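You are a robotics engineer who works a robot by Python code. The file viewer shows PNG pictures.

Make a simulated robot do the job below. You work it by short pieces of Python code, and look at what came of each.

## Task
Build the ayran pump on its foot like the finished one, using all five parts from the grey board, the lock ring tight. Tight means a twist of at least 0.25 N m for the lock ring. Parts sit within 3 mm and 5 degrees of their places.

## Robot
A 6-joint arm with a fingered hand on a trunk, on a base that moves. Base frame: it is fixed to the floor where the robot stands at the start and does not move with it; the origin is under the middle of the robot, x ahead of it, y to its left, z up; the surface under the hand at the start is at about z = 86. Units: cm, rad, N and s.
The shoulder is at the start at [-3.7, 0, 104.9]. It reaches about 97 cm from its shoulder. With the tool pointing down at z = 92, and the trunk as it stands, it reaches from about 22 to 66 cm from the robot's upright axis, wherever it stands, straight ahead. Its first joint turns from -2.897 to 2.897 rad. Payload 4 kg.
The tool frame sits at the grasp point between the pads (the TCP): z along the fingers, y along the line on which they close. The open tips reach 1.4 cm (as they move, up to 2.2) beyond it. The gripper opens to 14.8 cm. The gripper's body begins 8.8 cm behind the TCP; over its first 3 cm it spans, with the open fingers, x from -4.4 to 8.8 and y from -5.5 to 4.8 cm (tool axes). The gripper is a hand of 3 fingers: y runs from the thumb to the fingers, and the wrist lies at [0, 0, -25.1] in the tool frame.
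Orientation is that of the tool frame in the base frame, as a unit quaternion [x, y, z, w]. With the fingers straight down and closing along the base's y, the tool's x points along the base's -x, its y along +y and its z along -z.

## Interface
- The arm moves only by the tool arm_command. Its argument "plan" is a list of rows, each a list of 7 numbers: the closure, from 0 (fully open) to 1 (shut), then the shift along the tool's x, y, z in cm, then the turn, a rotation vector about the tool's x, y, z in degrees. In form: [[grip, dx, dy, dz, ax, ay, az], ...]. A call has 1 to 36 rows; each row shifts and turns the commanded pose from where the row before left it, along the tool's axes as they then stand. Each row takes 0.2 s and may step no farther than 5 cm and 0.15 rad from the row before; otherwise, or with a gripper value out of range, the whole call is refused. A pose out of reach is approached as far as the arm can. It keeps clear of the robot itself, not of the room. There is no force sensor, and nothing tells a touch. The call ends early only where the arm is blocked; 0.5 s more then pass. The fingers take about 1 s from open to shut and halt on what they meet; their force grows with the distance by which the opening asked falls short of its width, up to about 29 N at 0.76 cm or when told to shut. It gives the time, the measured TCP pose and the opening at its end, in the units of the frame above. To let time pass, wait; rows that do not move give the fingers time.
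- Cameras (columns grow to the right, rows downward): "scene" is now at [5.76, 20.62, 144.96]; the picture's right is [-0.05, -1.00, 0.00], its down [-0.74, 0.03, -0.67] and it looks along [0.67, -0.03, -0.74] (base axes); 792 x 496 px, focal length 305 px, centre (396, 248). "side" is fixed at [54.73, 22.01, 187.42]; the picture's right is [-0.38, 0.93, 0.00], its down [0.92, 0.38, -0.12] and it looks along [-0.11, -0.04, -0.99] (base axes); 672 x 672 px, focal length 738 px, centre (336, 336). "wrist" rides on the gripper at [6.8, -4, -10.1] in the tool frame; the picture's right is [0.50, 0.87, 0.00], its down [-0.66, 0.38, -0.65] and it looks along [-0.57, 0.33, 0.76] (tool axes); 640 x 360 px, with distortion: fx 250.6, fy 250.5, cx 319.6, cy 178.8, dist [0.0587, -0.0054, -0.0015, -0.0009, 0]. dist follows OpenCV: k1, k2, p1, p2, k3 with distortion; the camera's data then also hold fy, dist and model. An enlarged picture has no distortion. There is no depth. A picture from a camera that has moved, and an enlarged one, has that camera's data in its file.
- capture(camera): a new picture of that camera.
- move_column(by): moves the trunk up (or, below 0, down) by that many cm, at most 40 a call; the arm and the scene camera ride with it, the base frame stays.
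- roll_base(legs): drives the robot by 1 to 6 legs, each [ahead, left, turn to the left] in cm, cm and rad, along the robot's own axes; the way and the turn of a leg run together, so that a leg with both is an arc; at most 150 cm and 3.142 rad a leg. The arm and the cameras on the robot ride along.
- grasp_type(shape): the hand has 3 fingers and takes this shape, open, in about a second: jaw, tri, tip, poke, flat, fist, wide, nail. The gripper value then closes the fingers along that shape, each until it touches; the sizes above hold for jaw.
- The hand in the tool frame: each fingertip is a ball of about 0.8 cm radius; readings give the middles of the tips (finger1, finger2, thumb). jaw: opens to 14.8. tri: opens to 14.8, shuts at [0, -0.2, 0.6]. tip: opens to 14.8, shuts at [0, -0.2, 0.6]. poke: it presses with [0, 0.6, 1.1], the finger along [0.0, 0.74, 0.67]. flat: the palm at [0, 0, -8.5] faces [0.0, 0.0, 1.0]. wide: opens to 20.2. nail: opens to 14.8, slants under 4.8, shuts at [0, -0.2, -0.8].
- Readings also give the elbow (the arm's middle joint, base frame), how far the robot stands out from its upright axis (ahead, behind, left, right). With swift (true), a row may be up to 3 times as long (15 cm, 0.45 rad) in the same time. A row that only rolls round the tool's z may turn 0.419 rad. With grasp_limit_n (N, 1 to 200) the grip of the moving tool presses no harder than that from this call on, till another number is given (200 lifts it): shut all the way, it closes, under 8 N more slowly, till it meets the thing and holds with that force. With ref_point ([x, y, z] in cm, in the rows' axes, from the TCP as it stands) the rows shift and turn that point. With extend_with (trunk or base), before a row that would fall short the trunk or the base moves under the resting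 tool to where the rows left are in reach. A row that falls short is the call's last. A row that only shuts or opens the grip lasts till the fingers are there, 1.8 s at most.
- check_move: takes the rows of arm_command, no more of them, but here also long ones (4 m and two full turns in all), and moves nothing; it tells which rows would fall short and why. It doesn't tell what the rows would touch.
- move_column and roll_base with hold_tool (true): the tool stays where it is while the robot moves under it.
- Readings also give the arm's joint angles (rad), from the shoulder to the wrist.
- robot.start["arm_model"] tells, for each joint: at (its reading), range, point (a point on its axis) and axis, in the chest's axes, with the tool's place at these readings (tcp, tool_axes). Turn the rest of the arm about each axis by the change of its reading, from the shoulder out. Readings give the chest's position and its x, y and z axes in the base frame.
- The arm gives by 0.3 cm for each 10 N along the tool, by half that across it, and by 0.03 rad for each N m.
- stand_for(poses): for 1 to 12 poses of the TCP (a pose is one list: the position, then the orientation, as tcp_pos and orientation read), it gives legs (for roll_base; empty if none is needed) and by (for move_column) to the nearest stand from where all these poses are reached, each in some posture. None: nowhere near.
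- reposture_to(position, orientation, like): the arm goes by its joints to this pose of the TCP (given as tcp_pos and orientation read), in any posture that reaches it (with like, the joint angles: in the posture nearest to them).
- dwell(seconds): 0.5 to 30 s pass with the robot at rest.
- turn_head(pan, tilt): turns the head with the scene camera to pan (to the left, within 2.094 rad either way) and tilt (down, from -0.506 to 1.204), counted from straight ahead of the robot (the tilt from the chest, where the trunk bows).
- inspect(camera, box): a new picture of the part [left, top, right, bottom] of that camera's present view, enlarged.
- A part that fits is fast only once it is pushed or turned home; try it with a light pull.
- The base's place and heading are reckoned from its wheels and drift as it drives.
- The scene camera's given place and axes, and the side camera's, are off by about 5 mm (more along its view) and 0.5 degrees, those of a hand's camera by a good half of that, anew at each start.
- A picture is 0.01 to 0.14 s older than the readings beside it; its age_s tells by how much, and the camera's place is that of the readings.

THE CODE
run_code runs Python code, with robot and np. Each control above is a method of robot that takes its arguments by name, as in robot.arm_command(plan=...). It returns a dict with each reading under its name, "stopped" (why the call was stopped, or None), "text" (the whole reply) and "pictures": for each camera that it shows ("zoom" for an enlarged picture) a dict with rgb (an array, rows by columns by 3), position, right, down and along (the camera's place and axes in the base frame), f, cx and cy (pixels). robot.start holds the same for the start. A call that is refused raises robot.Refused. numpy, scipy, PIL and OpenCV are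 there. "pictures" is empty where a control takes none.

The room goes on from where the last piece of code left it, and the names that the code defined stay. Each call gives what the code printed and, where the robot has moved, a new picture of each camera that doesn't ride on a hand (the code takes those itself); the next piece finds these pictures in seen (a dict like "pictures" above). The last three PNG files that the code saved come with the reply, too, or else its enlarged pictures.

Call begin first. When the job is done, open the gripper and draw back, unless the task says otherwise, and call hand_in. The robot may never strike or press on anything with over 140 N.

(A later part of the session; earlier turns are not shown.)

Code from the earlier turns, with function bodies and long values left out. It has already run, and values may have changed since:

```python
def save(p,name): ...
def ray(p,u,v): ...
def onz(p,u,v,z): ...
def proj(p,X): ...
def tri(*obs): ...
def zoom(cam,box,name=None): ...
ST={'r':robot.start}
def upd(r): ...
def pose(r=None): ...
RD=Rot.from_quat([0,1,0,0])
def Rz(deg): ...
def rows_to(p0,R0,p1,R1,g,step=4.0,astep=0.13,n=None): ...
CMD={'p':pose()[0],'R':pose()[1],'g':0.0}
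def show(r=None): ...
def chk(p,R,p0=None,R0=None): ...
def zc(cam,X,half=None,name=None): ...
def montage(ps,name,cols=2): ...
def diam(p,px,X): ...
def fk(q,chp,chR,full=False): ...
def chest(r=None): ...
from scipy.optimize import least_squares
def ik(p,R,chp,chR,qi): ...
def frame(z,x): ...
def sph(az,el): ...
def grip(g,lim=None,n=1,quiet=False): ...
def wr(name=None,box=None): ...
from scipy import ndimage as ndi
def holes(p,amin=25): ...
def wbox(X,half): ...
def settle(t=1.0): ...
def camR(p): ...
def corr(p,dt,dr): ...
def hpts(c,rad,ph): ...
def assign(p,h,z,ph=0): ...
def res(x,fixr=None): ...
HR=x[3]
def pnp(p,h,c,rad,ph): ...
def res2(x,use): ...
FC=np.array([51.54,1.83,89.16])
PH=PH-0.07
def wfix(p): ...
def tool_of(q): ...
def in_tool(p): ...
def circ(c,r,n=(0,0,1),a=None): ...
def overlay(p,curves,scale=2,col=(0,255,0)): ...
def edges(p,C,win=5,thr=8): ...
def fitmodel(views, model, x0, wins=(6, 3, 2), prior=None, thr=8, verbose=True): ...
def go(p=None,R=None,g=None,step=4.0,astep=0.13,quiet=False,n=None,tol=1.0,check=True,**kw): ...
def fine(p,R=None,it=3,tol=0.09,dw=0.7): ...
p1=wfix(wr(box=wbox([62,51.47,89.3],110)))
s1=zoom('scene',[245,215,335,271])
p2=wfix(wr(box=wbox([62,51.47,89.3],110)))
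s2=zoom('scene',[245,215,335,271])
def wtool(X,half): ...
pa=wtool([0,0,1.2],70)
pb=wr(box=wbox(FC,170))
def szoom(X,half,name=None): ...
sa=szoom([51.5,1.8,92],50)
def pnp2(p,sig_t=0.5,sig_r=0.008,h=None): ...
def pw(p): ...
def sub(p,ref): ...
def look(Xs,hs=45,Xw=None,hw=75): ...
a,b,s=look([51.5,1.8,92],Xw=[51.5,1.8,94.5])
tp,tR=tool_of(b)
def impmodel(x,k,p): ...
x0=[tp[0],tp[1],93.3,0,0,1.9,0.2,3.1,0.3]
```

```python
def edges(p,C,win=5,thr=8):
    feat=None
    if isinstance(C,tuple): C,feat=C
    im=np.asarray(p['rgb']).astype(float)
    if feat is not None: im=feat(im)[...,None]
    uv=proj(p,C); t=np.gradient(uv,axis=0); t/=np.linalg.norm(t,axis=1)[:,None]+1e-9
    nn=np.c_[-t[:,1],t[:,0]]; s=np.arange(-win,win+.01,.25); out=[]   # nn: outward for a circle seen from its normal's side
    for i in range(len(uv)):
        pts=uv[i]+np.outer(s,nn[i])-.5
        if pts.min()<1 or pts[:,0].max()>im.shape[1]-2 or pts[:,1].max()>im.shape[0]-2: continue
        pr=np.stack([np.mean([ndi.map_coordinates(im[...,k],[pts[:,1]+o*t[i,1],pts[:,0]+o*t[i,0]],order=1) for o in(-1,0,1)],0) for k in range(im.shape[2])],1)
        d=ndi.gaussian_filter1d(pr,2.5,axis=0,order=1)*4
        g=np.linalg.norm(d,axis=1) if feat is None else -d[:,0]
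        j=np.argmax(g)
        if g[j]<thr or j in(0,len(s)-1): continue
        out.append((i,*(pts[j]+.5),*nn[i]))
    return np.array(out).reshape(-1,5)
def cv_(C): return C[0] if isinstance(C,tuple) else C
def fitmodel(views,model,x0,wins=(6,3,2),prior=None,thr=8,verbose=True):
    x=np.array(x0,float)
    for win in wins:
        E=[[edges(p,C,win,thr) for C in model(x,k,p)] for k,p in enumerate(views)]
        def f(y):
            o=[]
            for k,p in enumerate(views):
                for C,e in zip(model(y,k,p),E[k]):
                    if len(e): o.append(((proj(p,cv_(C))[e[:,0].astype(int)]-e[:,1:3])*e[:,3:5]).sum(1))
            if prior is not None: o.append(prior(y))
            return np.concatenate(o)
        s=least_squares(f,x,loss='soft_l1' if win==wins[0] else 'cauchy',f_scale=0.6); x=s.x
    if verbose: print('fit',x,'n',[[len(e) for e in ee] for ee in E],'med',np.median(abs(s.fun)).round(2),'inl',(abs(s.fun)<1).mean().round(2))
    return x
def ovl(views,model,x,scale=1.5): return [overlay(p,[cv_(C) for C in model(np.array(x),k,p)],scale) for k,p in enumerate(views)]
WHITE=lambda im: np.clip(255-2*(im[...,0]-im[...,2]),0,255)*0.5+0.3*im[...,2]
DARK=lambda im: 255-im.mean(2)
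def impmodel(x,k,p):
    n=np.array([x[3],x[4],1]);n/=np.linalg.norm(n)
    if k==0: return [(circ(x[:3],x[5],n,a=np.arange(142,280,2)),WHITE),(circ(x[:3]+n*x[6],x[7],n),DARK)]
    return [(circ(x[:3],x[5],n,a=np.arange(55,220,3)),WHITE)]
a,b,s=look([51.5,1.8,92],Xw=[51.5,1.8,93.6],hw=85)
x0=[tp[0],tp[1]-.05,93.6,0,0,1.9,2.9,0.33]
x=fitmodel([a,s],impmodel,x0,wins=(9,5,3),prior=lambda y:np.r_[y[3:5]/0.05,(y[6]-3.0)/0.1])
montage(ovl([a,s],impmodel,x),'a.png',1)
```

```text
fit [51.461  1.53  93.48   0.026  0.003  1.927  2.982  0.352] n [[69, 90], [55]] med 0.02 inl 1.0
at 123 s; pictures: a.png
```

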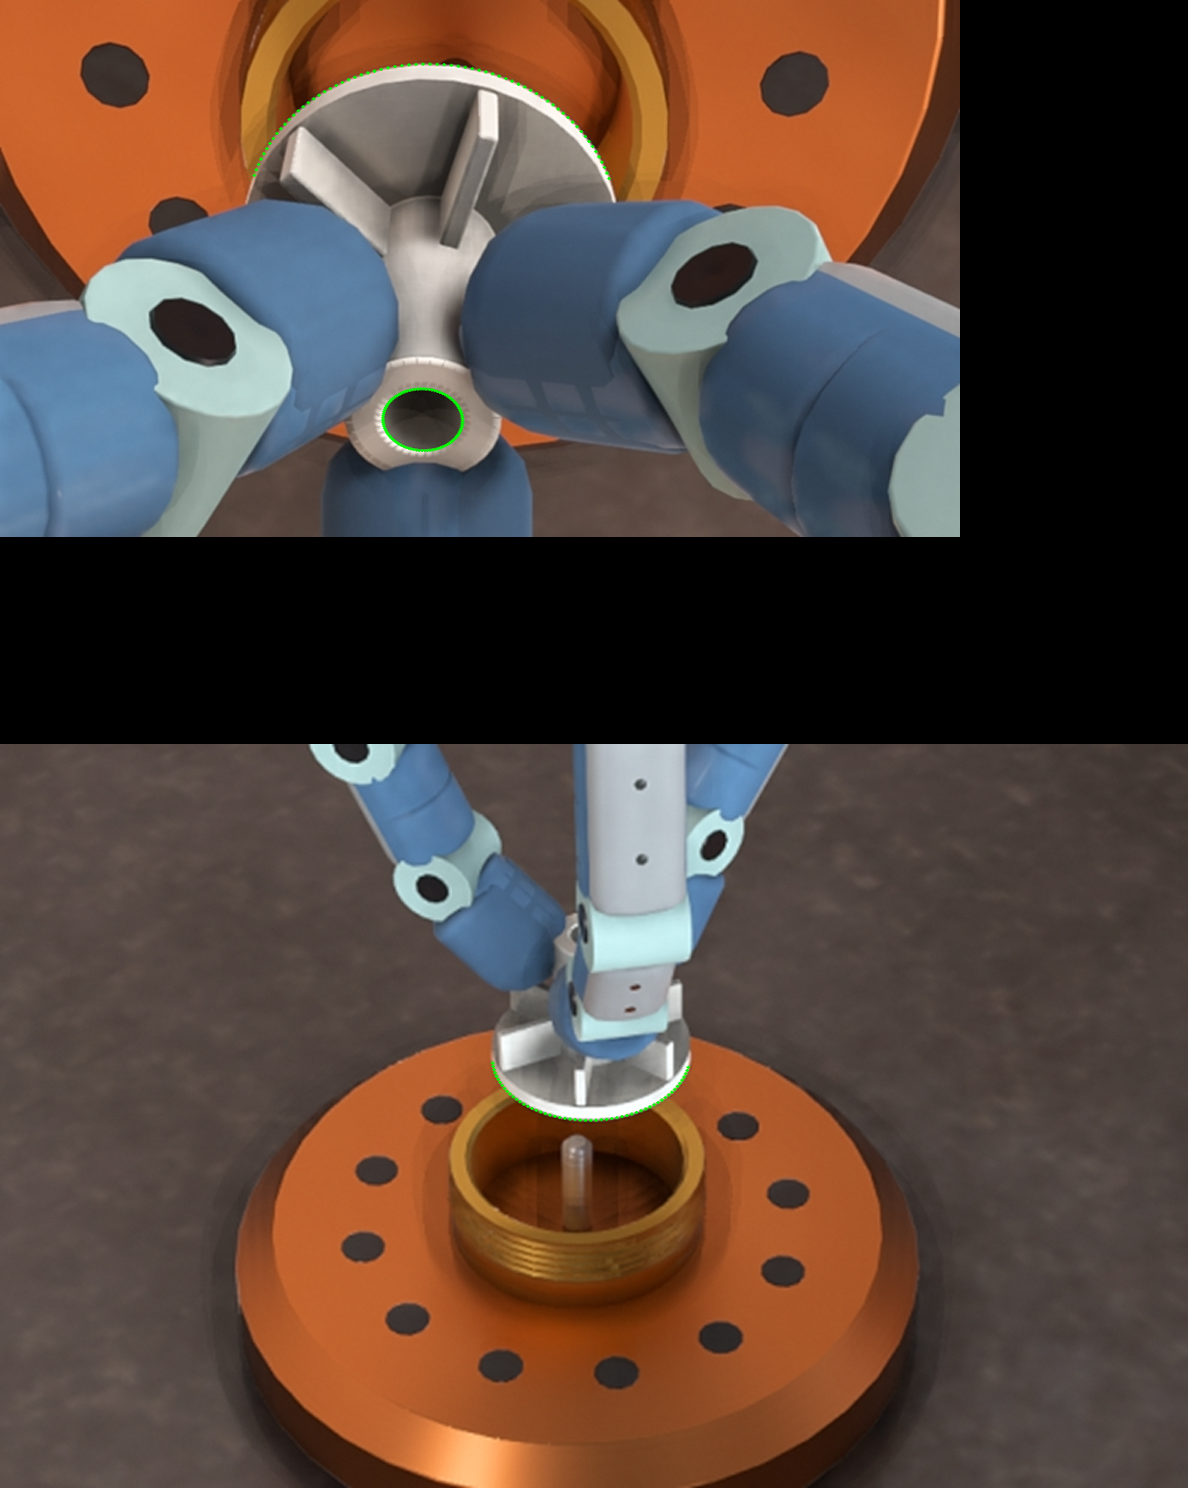

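```python
tp,tR=tool_of(b); OFF=tR.inv().apply(x[:3]-tp); XI=x.copy(); print(OFF)
def vpose():
    b=pw(wr(box=wbox(FC,170))); return tool_of(b)
def servo(T,off,it=5,tol=0.035,tolz=0.1,gain=0.8,dw=0.8):
    for i in range(it+1):
        settle(dw); tp,tR=vpose(); X=tp+tR.apply(off); e=np.array(T)-X
        print('  at',X,'e',e,'cmd',CMD['p'])
        if (np.abs(e[:2]).max()<tol and abs(e[2])<tolz) or i==it: return X
        go(CMD['p']+e*(gain if np.linalg.norm(e)<0.4 else 1),quiet=True,check=False,step=0.6)
servo([*FC[:2],91.75],OFF)
a,b,s=look([51.5,1.8,91.5],Xw=[51.5,1.8,92],hw=85)
tp,tR=tool_of(b); x0=XI.copy(); x0[:3]=tp+tR.apply(OFF)
x=fitmodel([a,s],impmodel,x0,wins=(5,3),prior=lambda y:np.r_[y[3:5]/0.05,(y[6]-3.0)/0.1])
montage(ovl([a,s],impmodel,x),'a.png',1)
```

```text
[-0.025 -0.072  2.707]
  at [51.46   1.529 93.48 ] e [ 0.08   0.301 -1.73 ] cmd [51.54  1.83 96.2 ]
  at [51.586  1.816 91.809] e [-0.046  0.014 -0.059] cmd [51.62   2.131 94.47 ]
  at [51.517  1.88  91.807] e [ 0.023 -0.05  -0.057] cmd [51.583  2.142 94.422]
  at [51.59   1.817 91.703] e [-0.05   0.013  0.047] cmd [51.601  2.102 94.376]
  at [51.59   1.818 91.703] e [-0.05   0.012  0.047] cmd [51.561  2.112 94.414]
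  at [51.517  1.882 91.695] e [ 0.023 -0.052  0.055] cmd [51.521  2.122 94.452]
fit [51.495  1.916 91.69   0.02  -0.003  1.927  2.979  0.352] n [[69, 90], [55]] med 0.11 inl 1.0
at 130 s; pictures: scene, side, a.png
```

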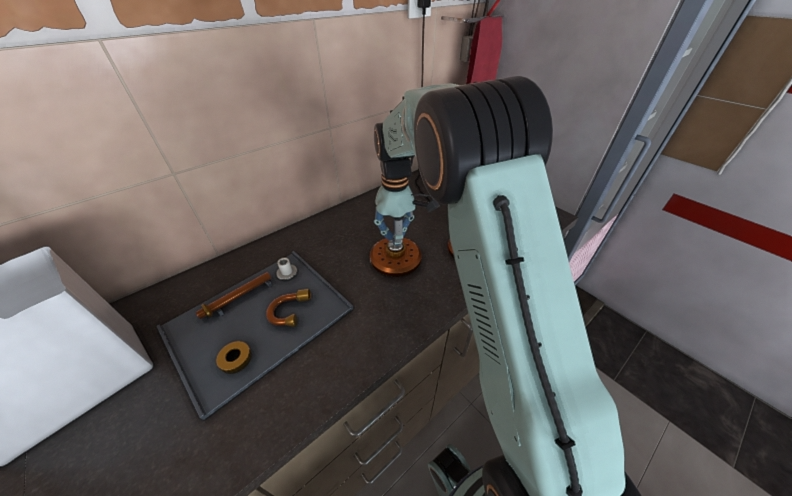

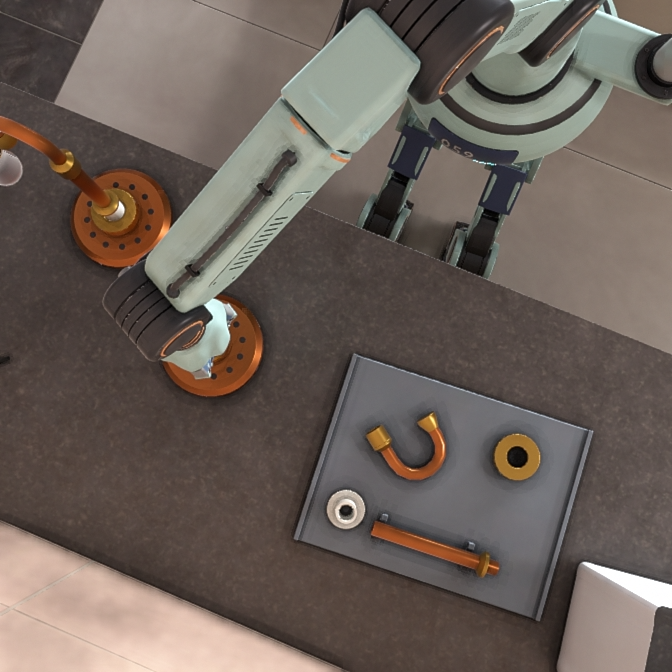

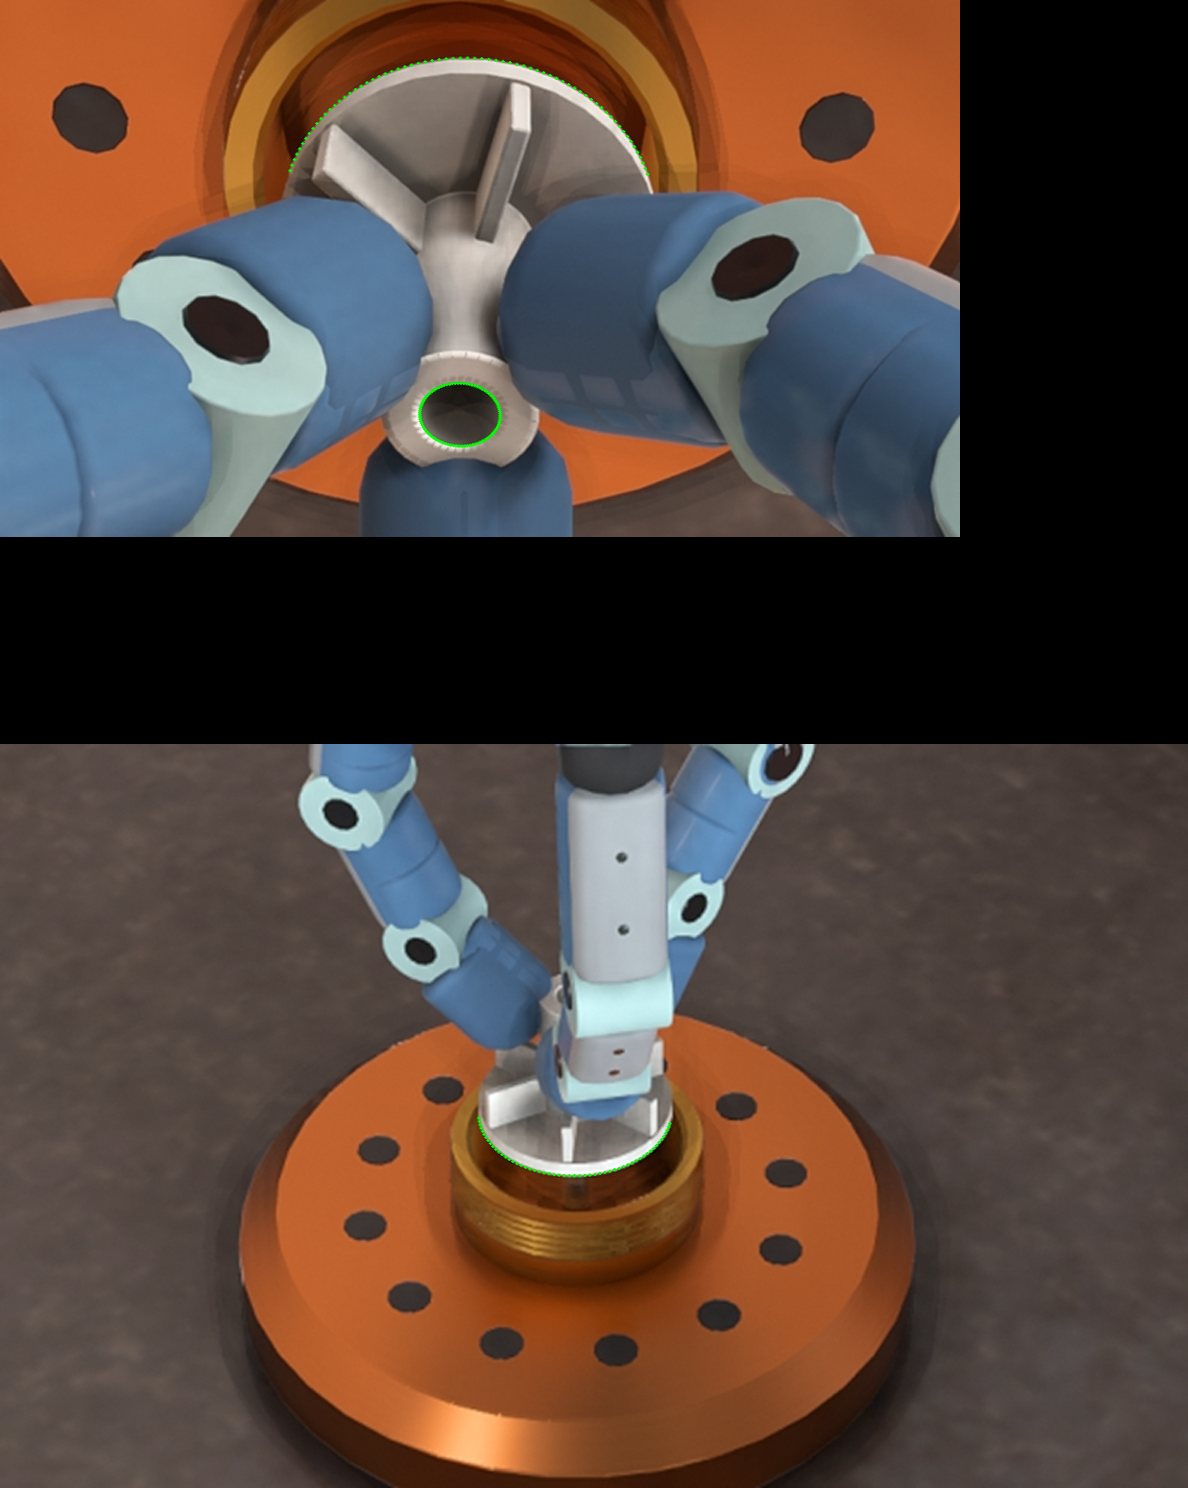

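```python
def hubhole():
    p=in_tool(zoom('wrist',[260,110,380,178]))
    n=np.array([0,0,-1.]); zt=OFF[2]-2.98
    x=fitmodel([p],lambda x,k,p:[(circ([x[0],x[1],zt],x[2],n),DARK)],[0,0,.35],wins=(14,6,3),verbose=False); return x
print(hubhole())
for dz,dxy in [(-0.6,[0.03,-0.04]),(-0.5,[0,0]),(-0.5,[0,0])]:
    go(CMD['p']+[*dxy,dz],step=0.2,quiet=True,check=False); settle(0.6); tp,tR=vpose(); print(tp+tR.apply(OFF),hubhole())
a,b,s=look([51.5,1.8,91.5],Xw=[51.5,1.8,91],hw=85)
montage([a,s],'a.png',1)
```

```text
[-0.046 -0.064  0.352]
[51.567  1.845 91.2  ] [-0.05  -0.046  0.352]
[51.566  1.845 90.608] [-0.05  -0.046  0.352]
[51.53   1.866 90.218] [-0.048 -0.044  0.352]
at 135 s; pictures: scene, side, a.png
```

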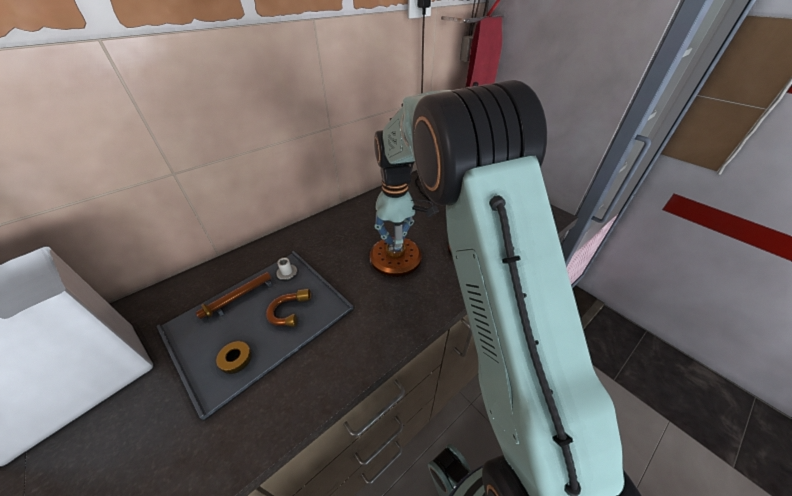

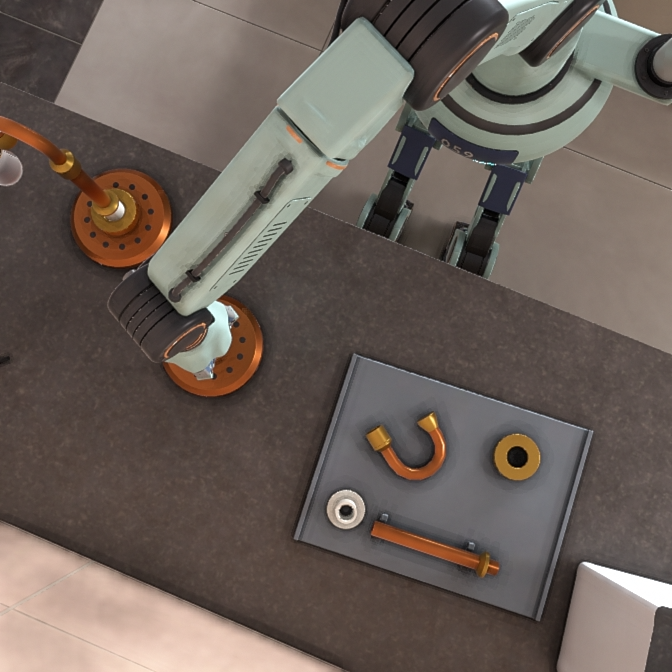

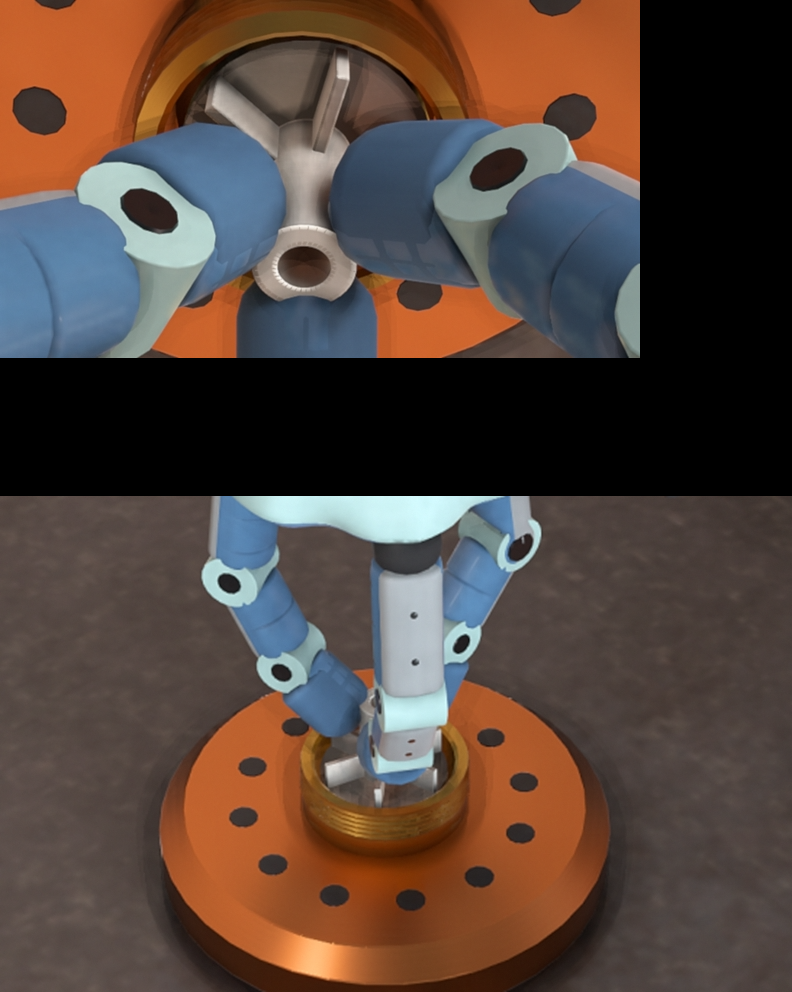

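```python
go(CMD['p']+[0,0,-0.6],step=0.2,quiet=True,check=False); settle(0.6); tp,tR=vpose(); print(tp+tR.apply(OFF),hubhole())
grip(0.85); settle(0.5)
go(CMD['p']+[0,0,2],step=0.7); go(CMD['p']+[0,0,2],g=0.5,step=1); settle()
a,b,s=look([51.5,1.8,91],Xw=[51.5,1.8,91],hw=75)
m=lambda x,k,p:[(circ(x[:3],x[3]),DARK)]
x=fitmodel([a,s],m,[*FC[:2],92.15,.35],wins=(6,3))
montage(ovl([a,s],m,x),'a.png',1)
```

```text
[51.525  1.87  89.638] [-0.048 -0.044  0.352]
g 0.85 w 2.22 [[1.58, 0.9, 0.61], [-1.56, 1.03, 0.65], [-0.02, -1.86, 0.61]] None
t 138.9 p [51.52  1.84 94.39] err [-0.031 -0.242  0.138] Rerr(base,deg) [-0.23 -0.11  0.11] w 2.26 stop None q [0.428, 0.469, 0.0, 1.44, 0.082, 1.068, -2.04]
t 139.8 p [51.49  1.91 96.3 ] err [-0.061 -0.172  0.048] Rerr(base,deg) [-0.23 -0.11  0.11] w 7.33 stop None q [0.431, 0.447, 0.0, 1.419, 0.08, 1.11, -2.039]
fit [51.56   1.823 92.142  0.351] n [[90], [56]] med 0.14 inl 0.81
at 141 s; pictures: scene, side, a.png
```

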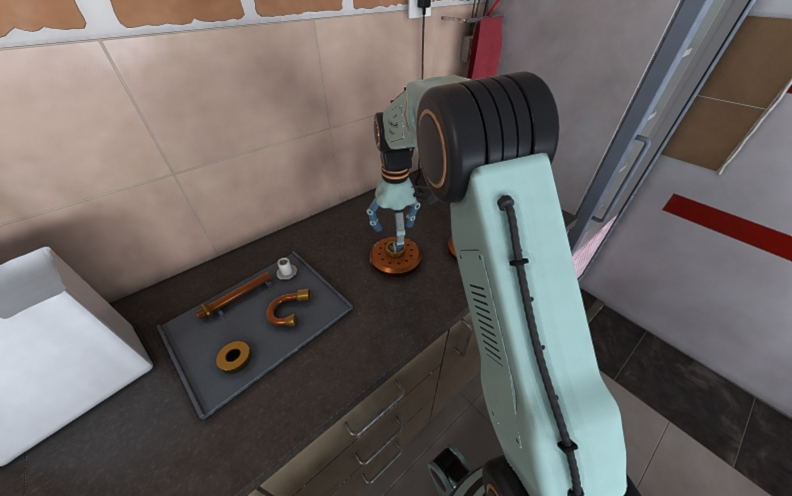

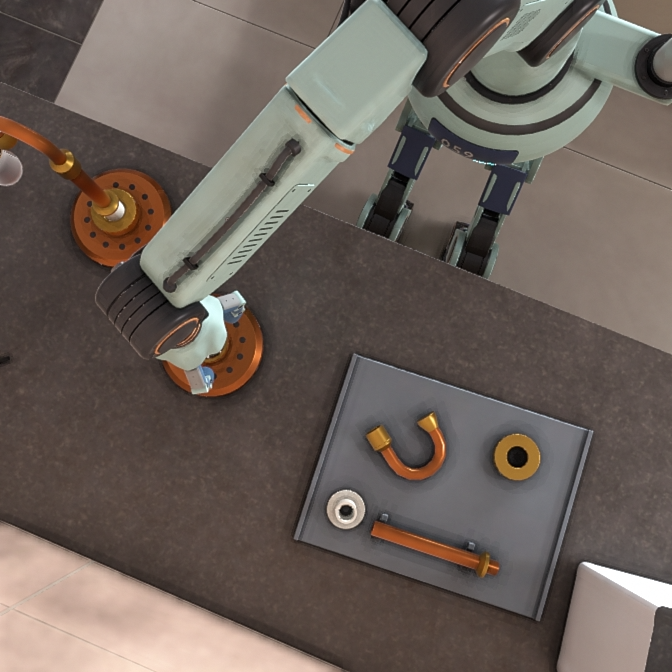

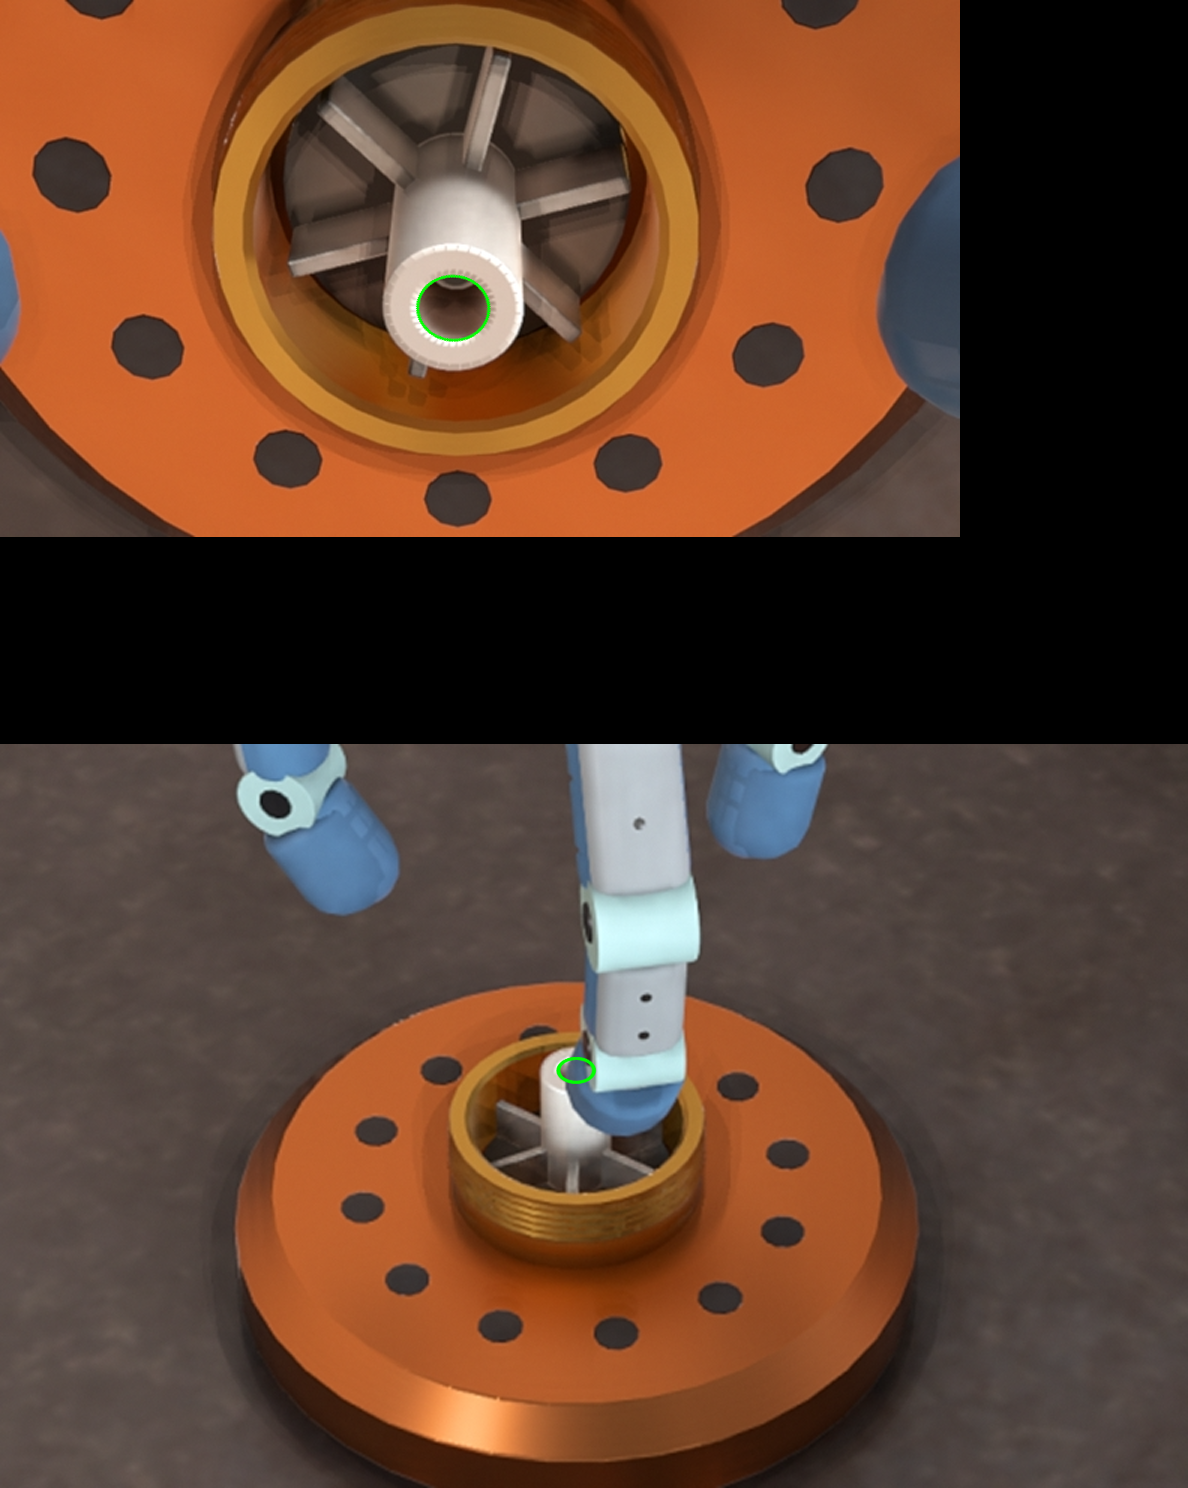

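```python
go([51.5,1.9,101],quiet=True)
upd(robot.turn_head(pan=-0.35,tilt=0.85))
COV=np.array([64.75,27.1,90]); CVW=[]
for p,yaw in [([58,23,99],0),([63,26,97.5],0),([63,23,97.5],50),([62,29,97.5],-60),([64.7,27,96],0)]:
    go(p,Rz(yaw)*RD,g=0.4,quiet=True); settle(); CVW.append(wfix(wr(box=wbox(COV,90))))
montage(CVW+[szoom(COV,45)],'a.png')
```

```text
at 158 s; pictures: scene, side, a.png
```

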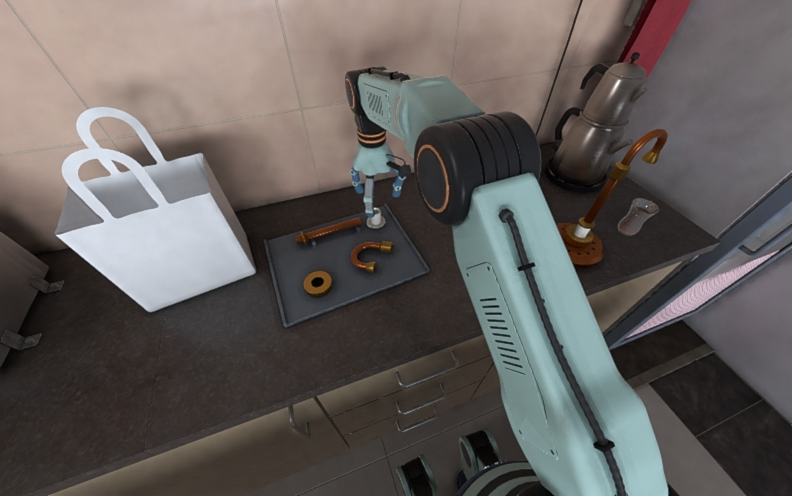

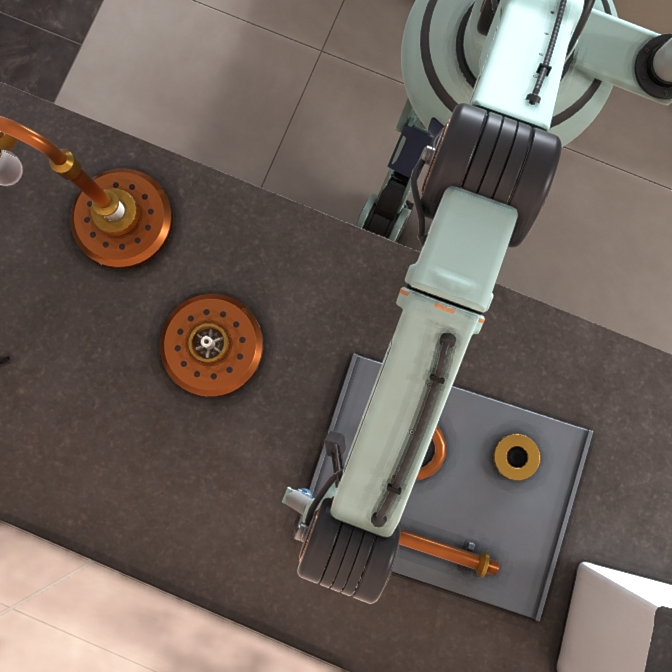

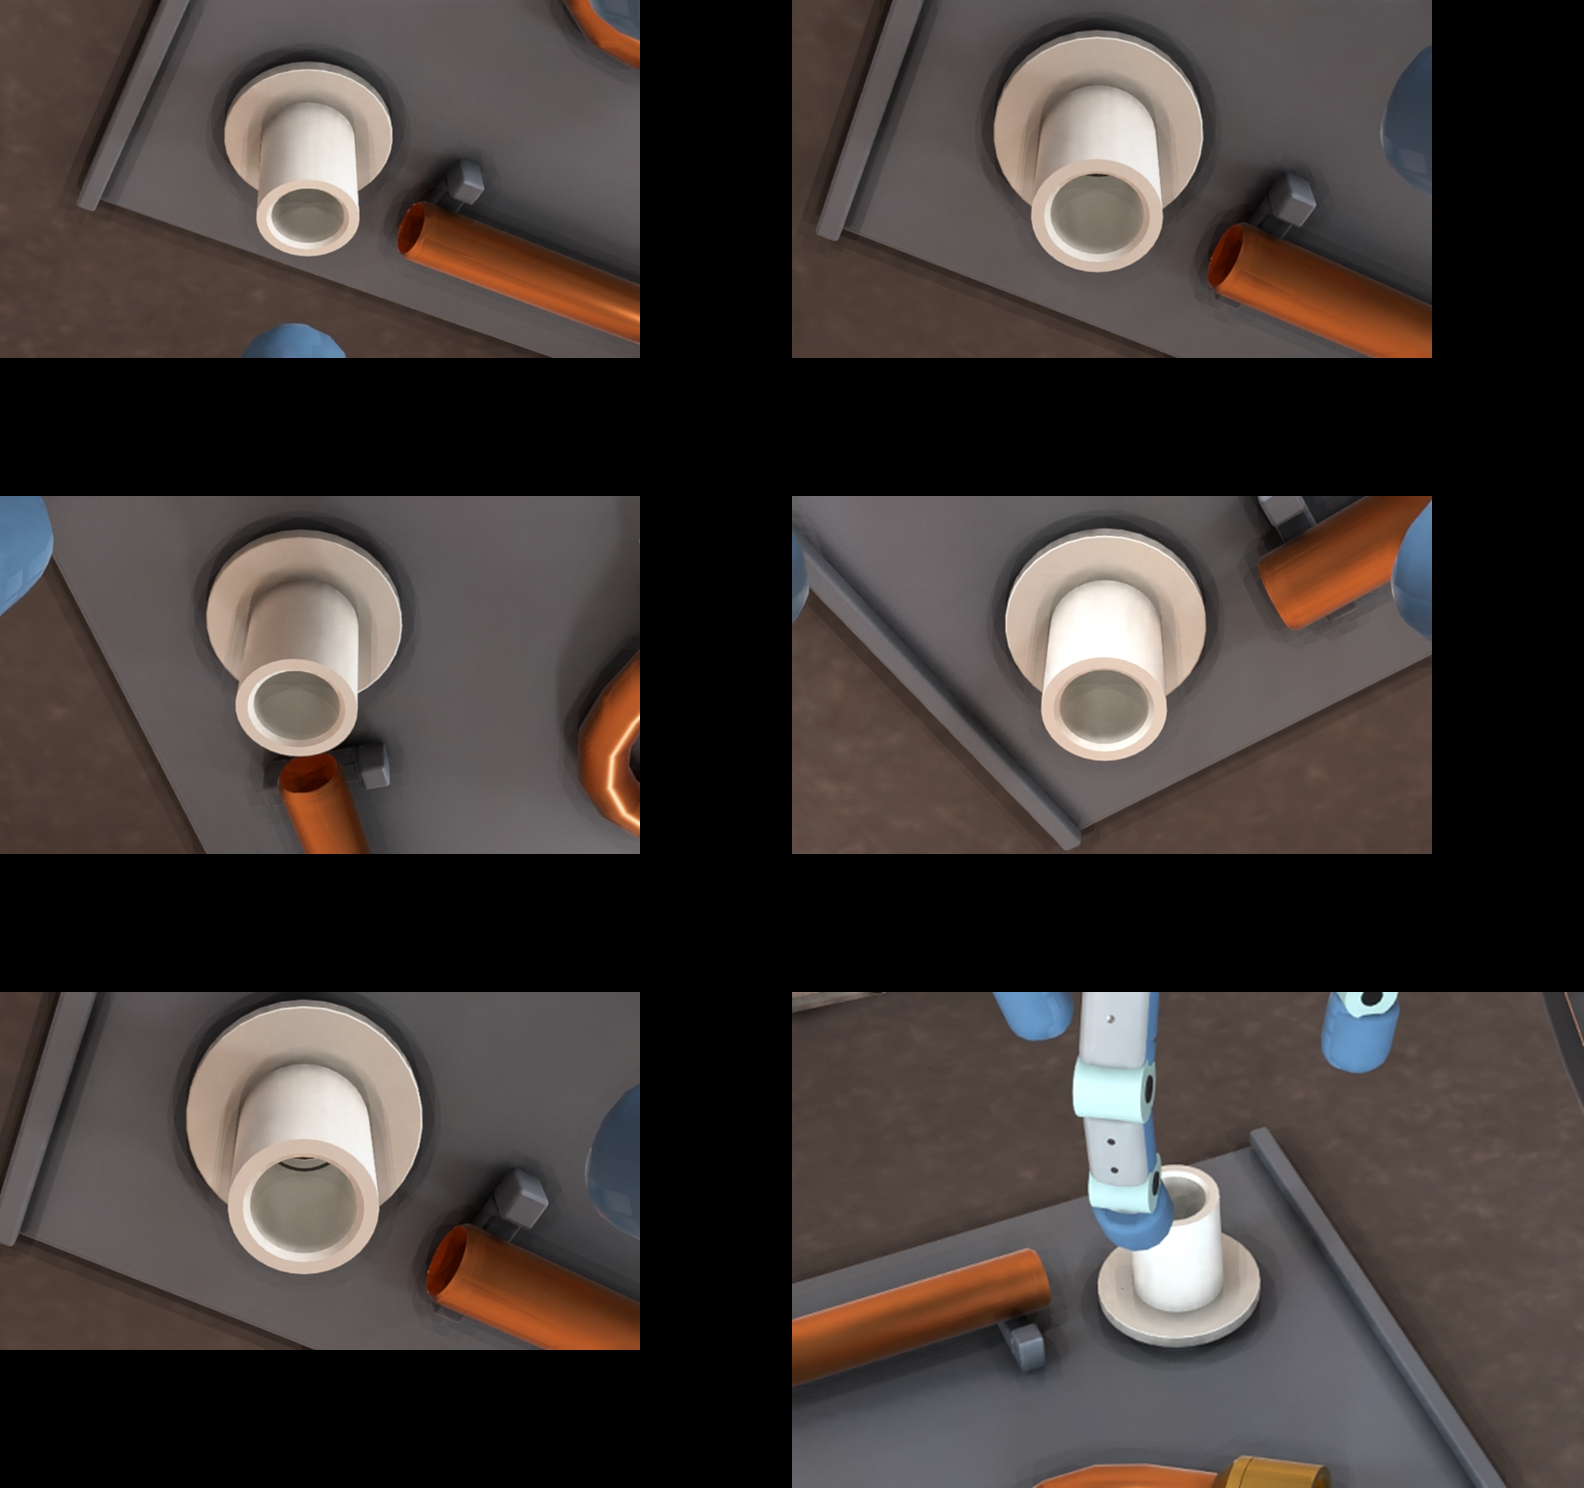

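```python
T,e=tri((CVW[0],308,217),(CVW[1],1097-792,214),(CVW[2],297,707-496),(CVW[3],1104-792,708-496),(CVW[4],303,1206-992)); print(T,e)
def azc(p,c): 
    d=p['position']-np.array(c); return np.degrees(np.arctan2(d[1],d[0]))
BR=lambda im: im.mean(2)
def covm(x,k,p):
    c=x[:3]+x[8+3*k:11+3*k]; az=azc(p,T)
    return [(circ(c,x[3],a=az+np.arange(120,241,3)),BR),(circ(c-[0,0,x[4]],x[5],a=az+np.arange(-60,61,3)),BR),
            (circ(c-[0,0,x[6]],x[5],a=az+np.arange(92,120,3)),BR),(circ(c-[0,0,x[6]],x[5],a=az-np.arange(92,120,3)[::-1]),BR),circ(c,x[7])]
x=fitmodel(CVW,covm,np.r_[T,1.37,4.1,2.5,3.7,1.06,np.zeros(15)],wins=(12,6,3,2),prior=lambda y:y[8:]/0.05*0.5)
XC=x.copy()
montage(ovl(CVW,covm,x,1.3),'a.png')
print('riser top end',tri((CVW[0],411,228),(CVW[1],1226-792,257),(CVW[2],307,773-496),(CVW[4],447,1262-992)))
print('board far corner',tri((CVW[0],104,203),(CVW[1],845-792,229),(CVW[3],1084-792,829-496),(CVW[4],22,1231-992)))
```

```text
[64.818 27.156 91.468] [0.11, 0.04, 0.04, 0.04, 0.05]
fit [64.825 27.15  91.432  1.443  3.726  2.47   3.318  0.973  0.02  -0.078
  0.13   0.045  0.087 -0.067 -0.011 -0.026 -0.002 -0.009 -0.007 -0.024
 -0.04   0.064  0.069] n [[41, 41, 10, 10, 90], [41, 41, 10, 10, 90], [41, 41, 10, 10, 90], [41, 41, 10, 10, 90], [41, 41, 10, 10, 90]] med 0.04 inl 0.98
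riser top end (array([65.616, 31.295, 88.956]), [0.1, 0.04, 0.05, 0.08])
board far corner (array([70.685, 22.892, 87.495]), [0.11, 0.03, 0.04, 0.07])
at 158 s; pictures: a.png
```

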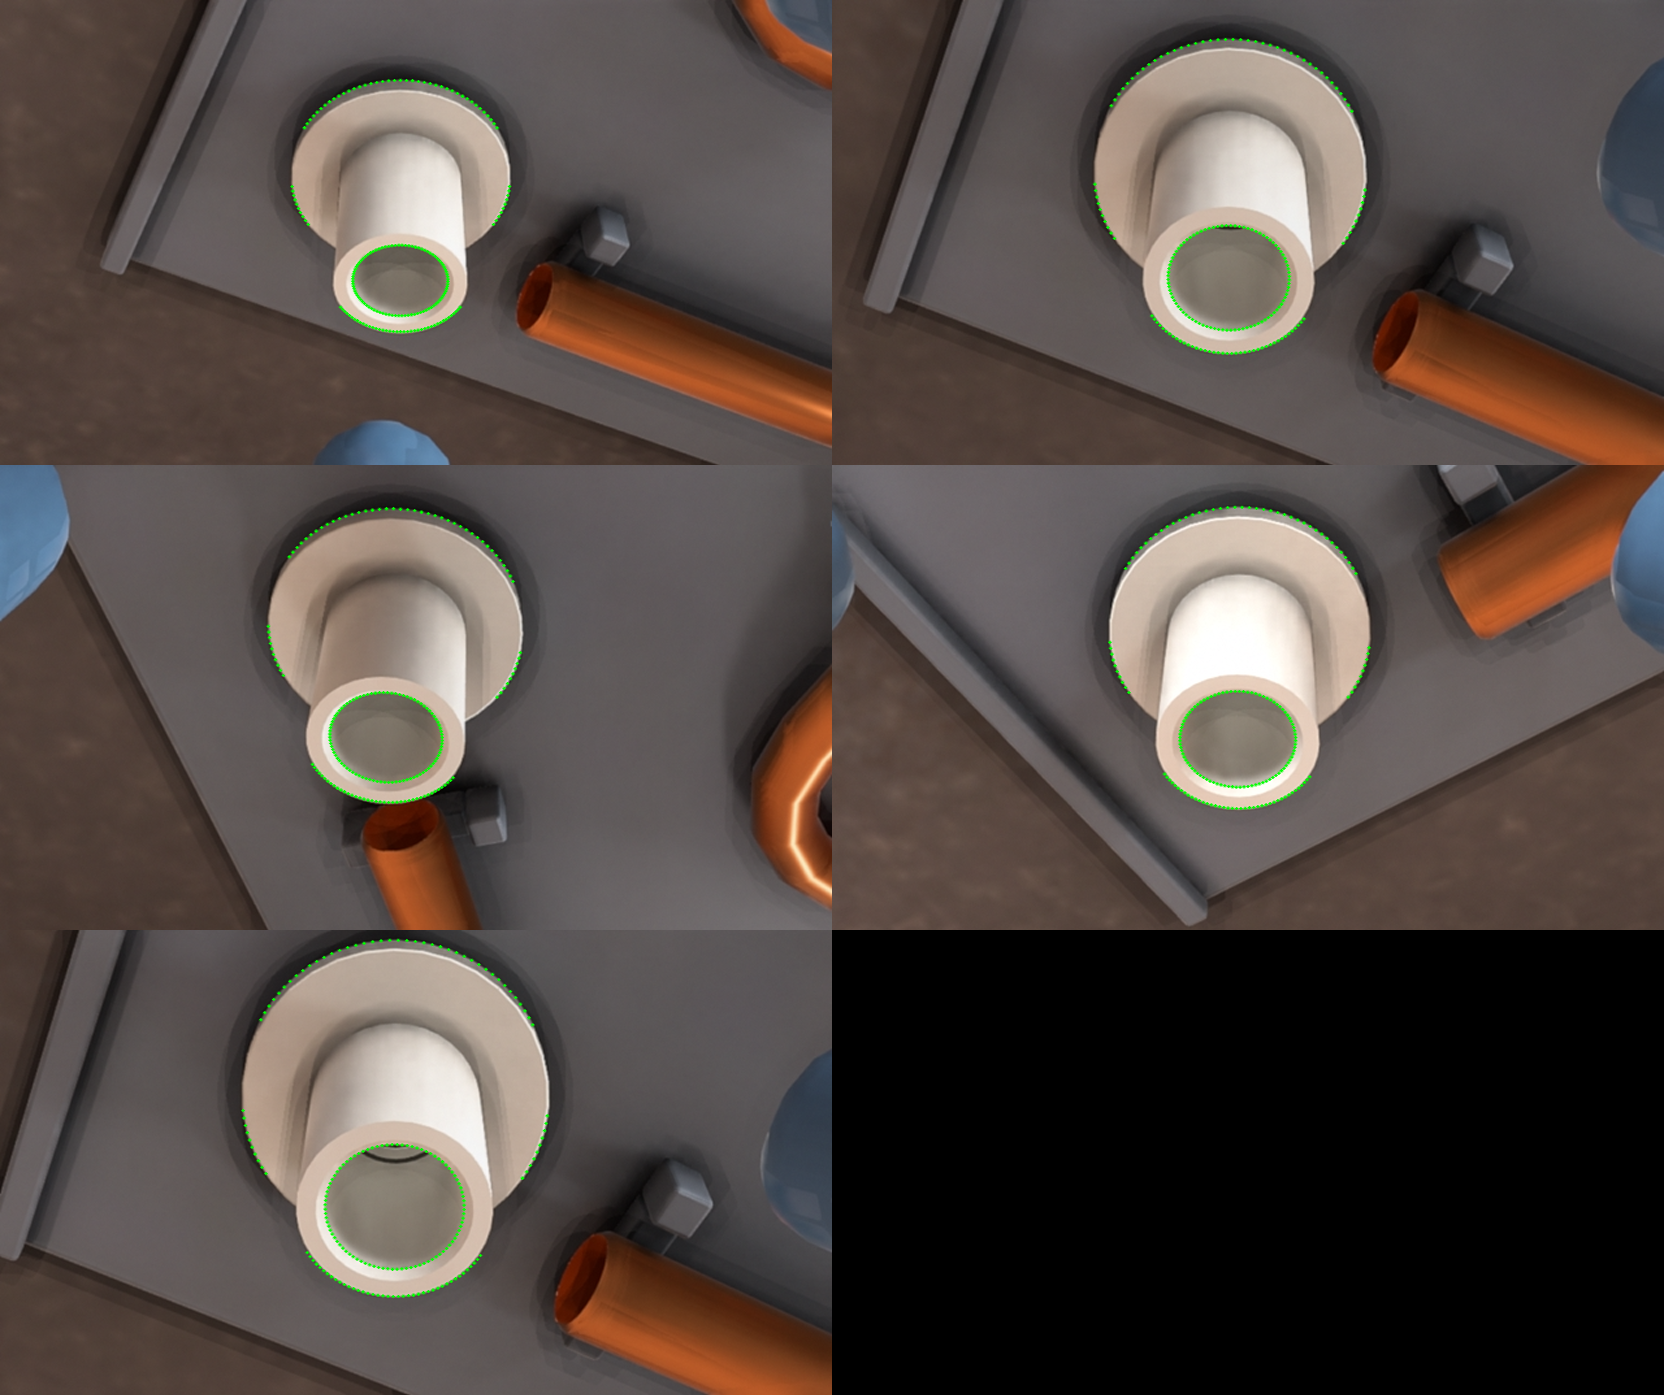

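```python
go([64.82,27.15,94],RD,g=0.68,step=1.5); settle(0.8); print(pose()[0],tool_of(wfix(wr()))[0])
e=np.array([64.82,27.15,94])-(pose()[0]+tool_of(wfix(wr()))[0])/2
go(CMD['p']+[e[0],e[1],e[2]-3.1],step=0.8); settle(0.8); show()
p1=wfix(wr(box=wbox([64.8,27.15,89.5],110))); s1=szoom([64.8,27.1,90],45)
grip(1.0,lim=12); settle(0.5)
p2=wfix(wr(box=wbox([64.8,27.15,89.5],110))); s2=szoom([64.8,27.1,90],45)
go(CMD['p']+[0,0,3],step=0.8); go(CMD['p']+[0,0,6],step=2)
montage([p1,p2,s1,s2],'a.png')
```

```text
t 158.5 p [64.75 27.02 93.95] err [-0.07 -0.13 -0.05] Rerr(base,deg) [0.   0.   0.11] w 5.63 stop None q [-0.042, 0.719, 0.0, 0.956, -0.007, 1.285, -1.536]
[64.76 26.99 93.94] [64.718 27.065 93.979]
t 160.6 p [64.9 27.1 90.9] err [-0.001 -0.172 -0.041] Rerr(base,deg) [0.   0.   0.11] w 4.67 stop None q [-0.044, 0.745, 0.0, 0.997, -0.009, 1.218, -1.532]
t 161.4 p [64.9  27.08 90.92] err [-0.001 -0.192 -0.021] Rerr(base,deg) [0.   0.   0.11] w 4.67 stop None q [-0.044, 0.745, 0.0, 0.997, -0.009, 1.218, -1.534]
g 1.0 w 2.31 [[1.74, 0.9, 0.48], [-1.69, 1.04, 0.48], [-0.03, -1.6, 0.46]] None
t 164.7 p [64.92 27.11 93.94] err [ 0.019 -0.162 -0.001] Rerr(base,deg) [0.   0.   0.11] w 2.22 stop None q [-0.044, 0.723, 0.0, 0.953, -0.007, 1.283, -1.534]
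t 165.8 p [64.89 26.95 99.91] err [-0.011 -0.322 -0.031] Rerr(base,deg) [0.   0.   0.11] w 2.22 stop None q [-0.044, 0.696, 0.0, 0.829, -0.007, 1.433, -1.534]
at 166 s; pictures: scene, side, a.png
```

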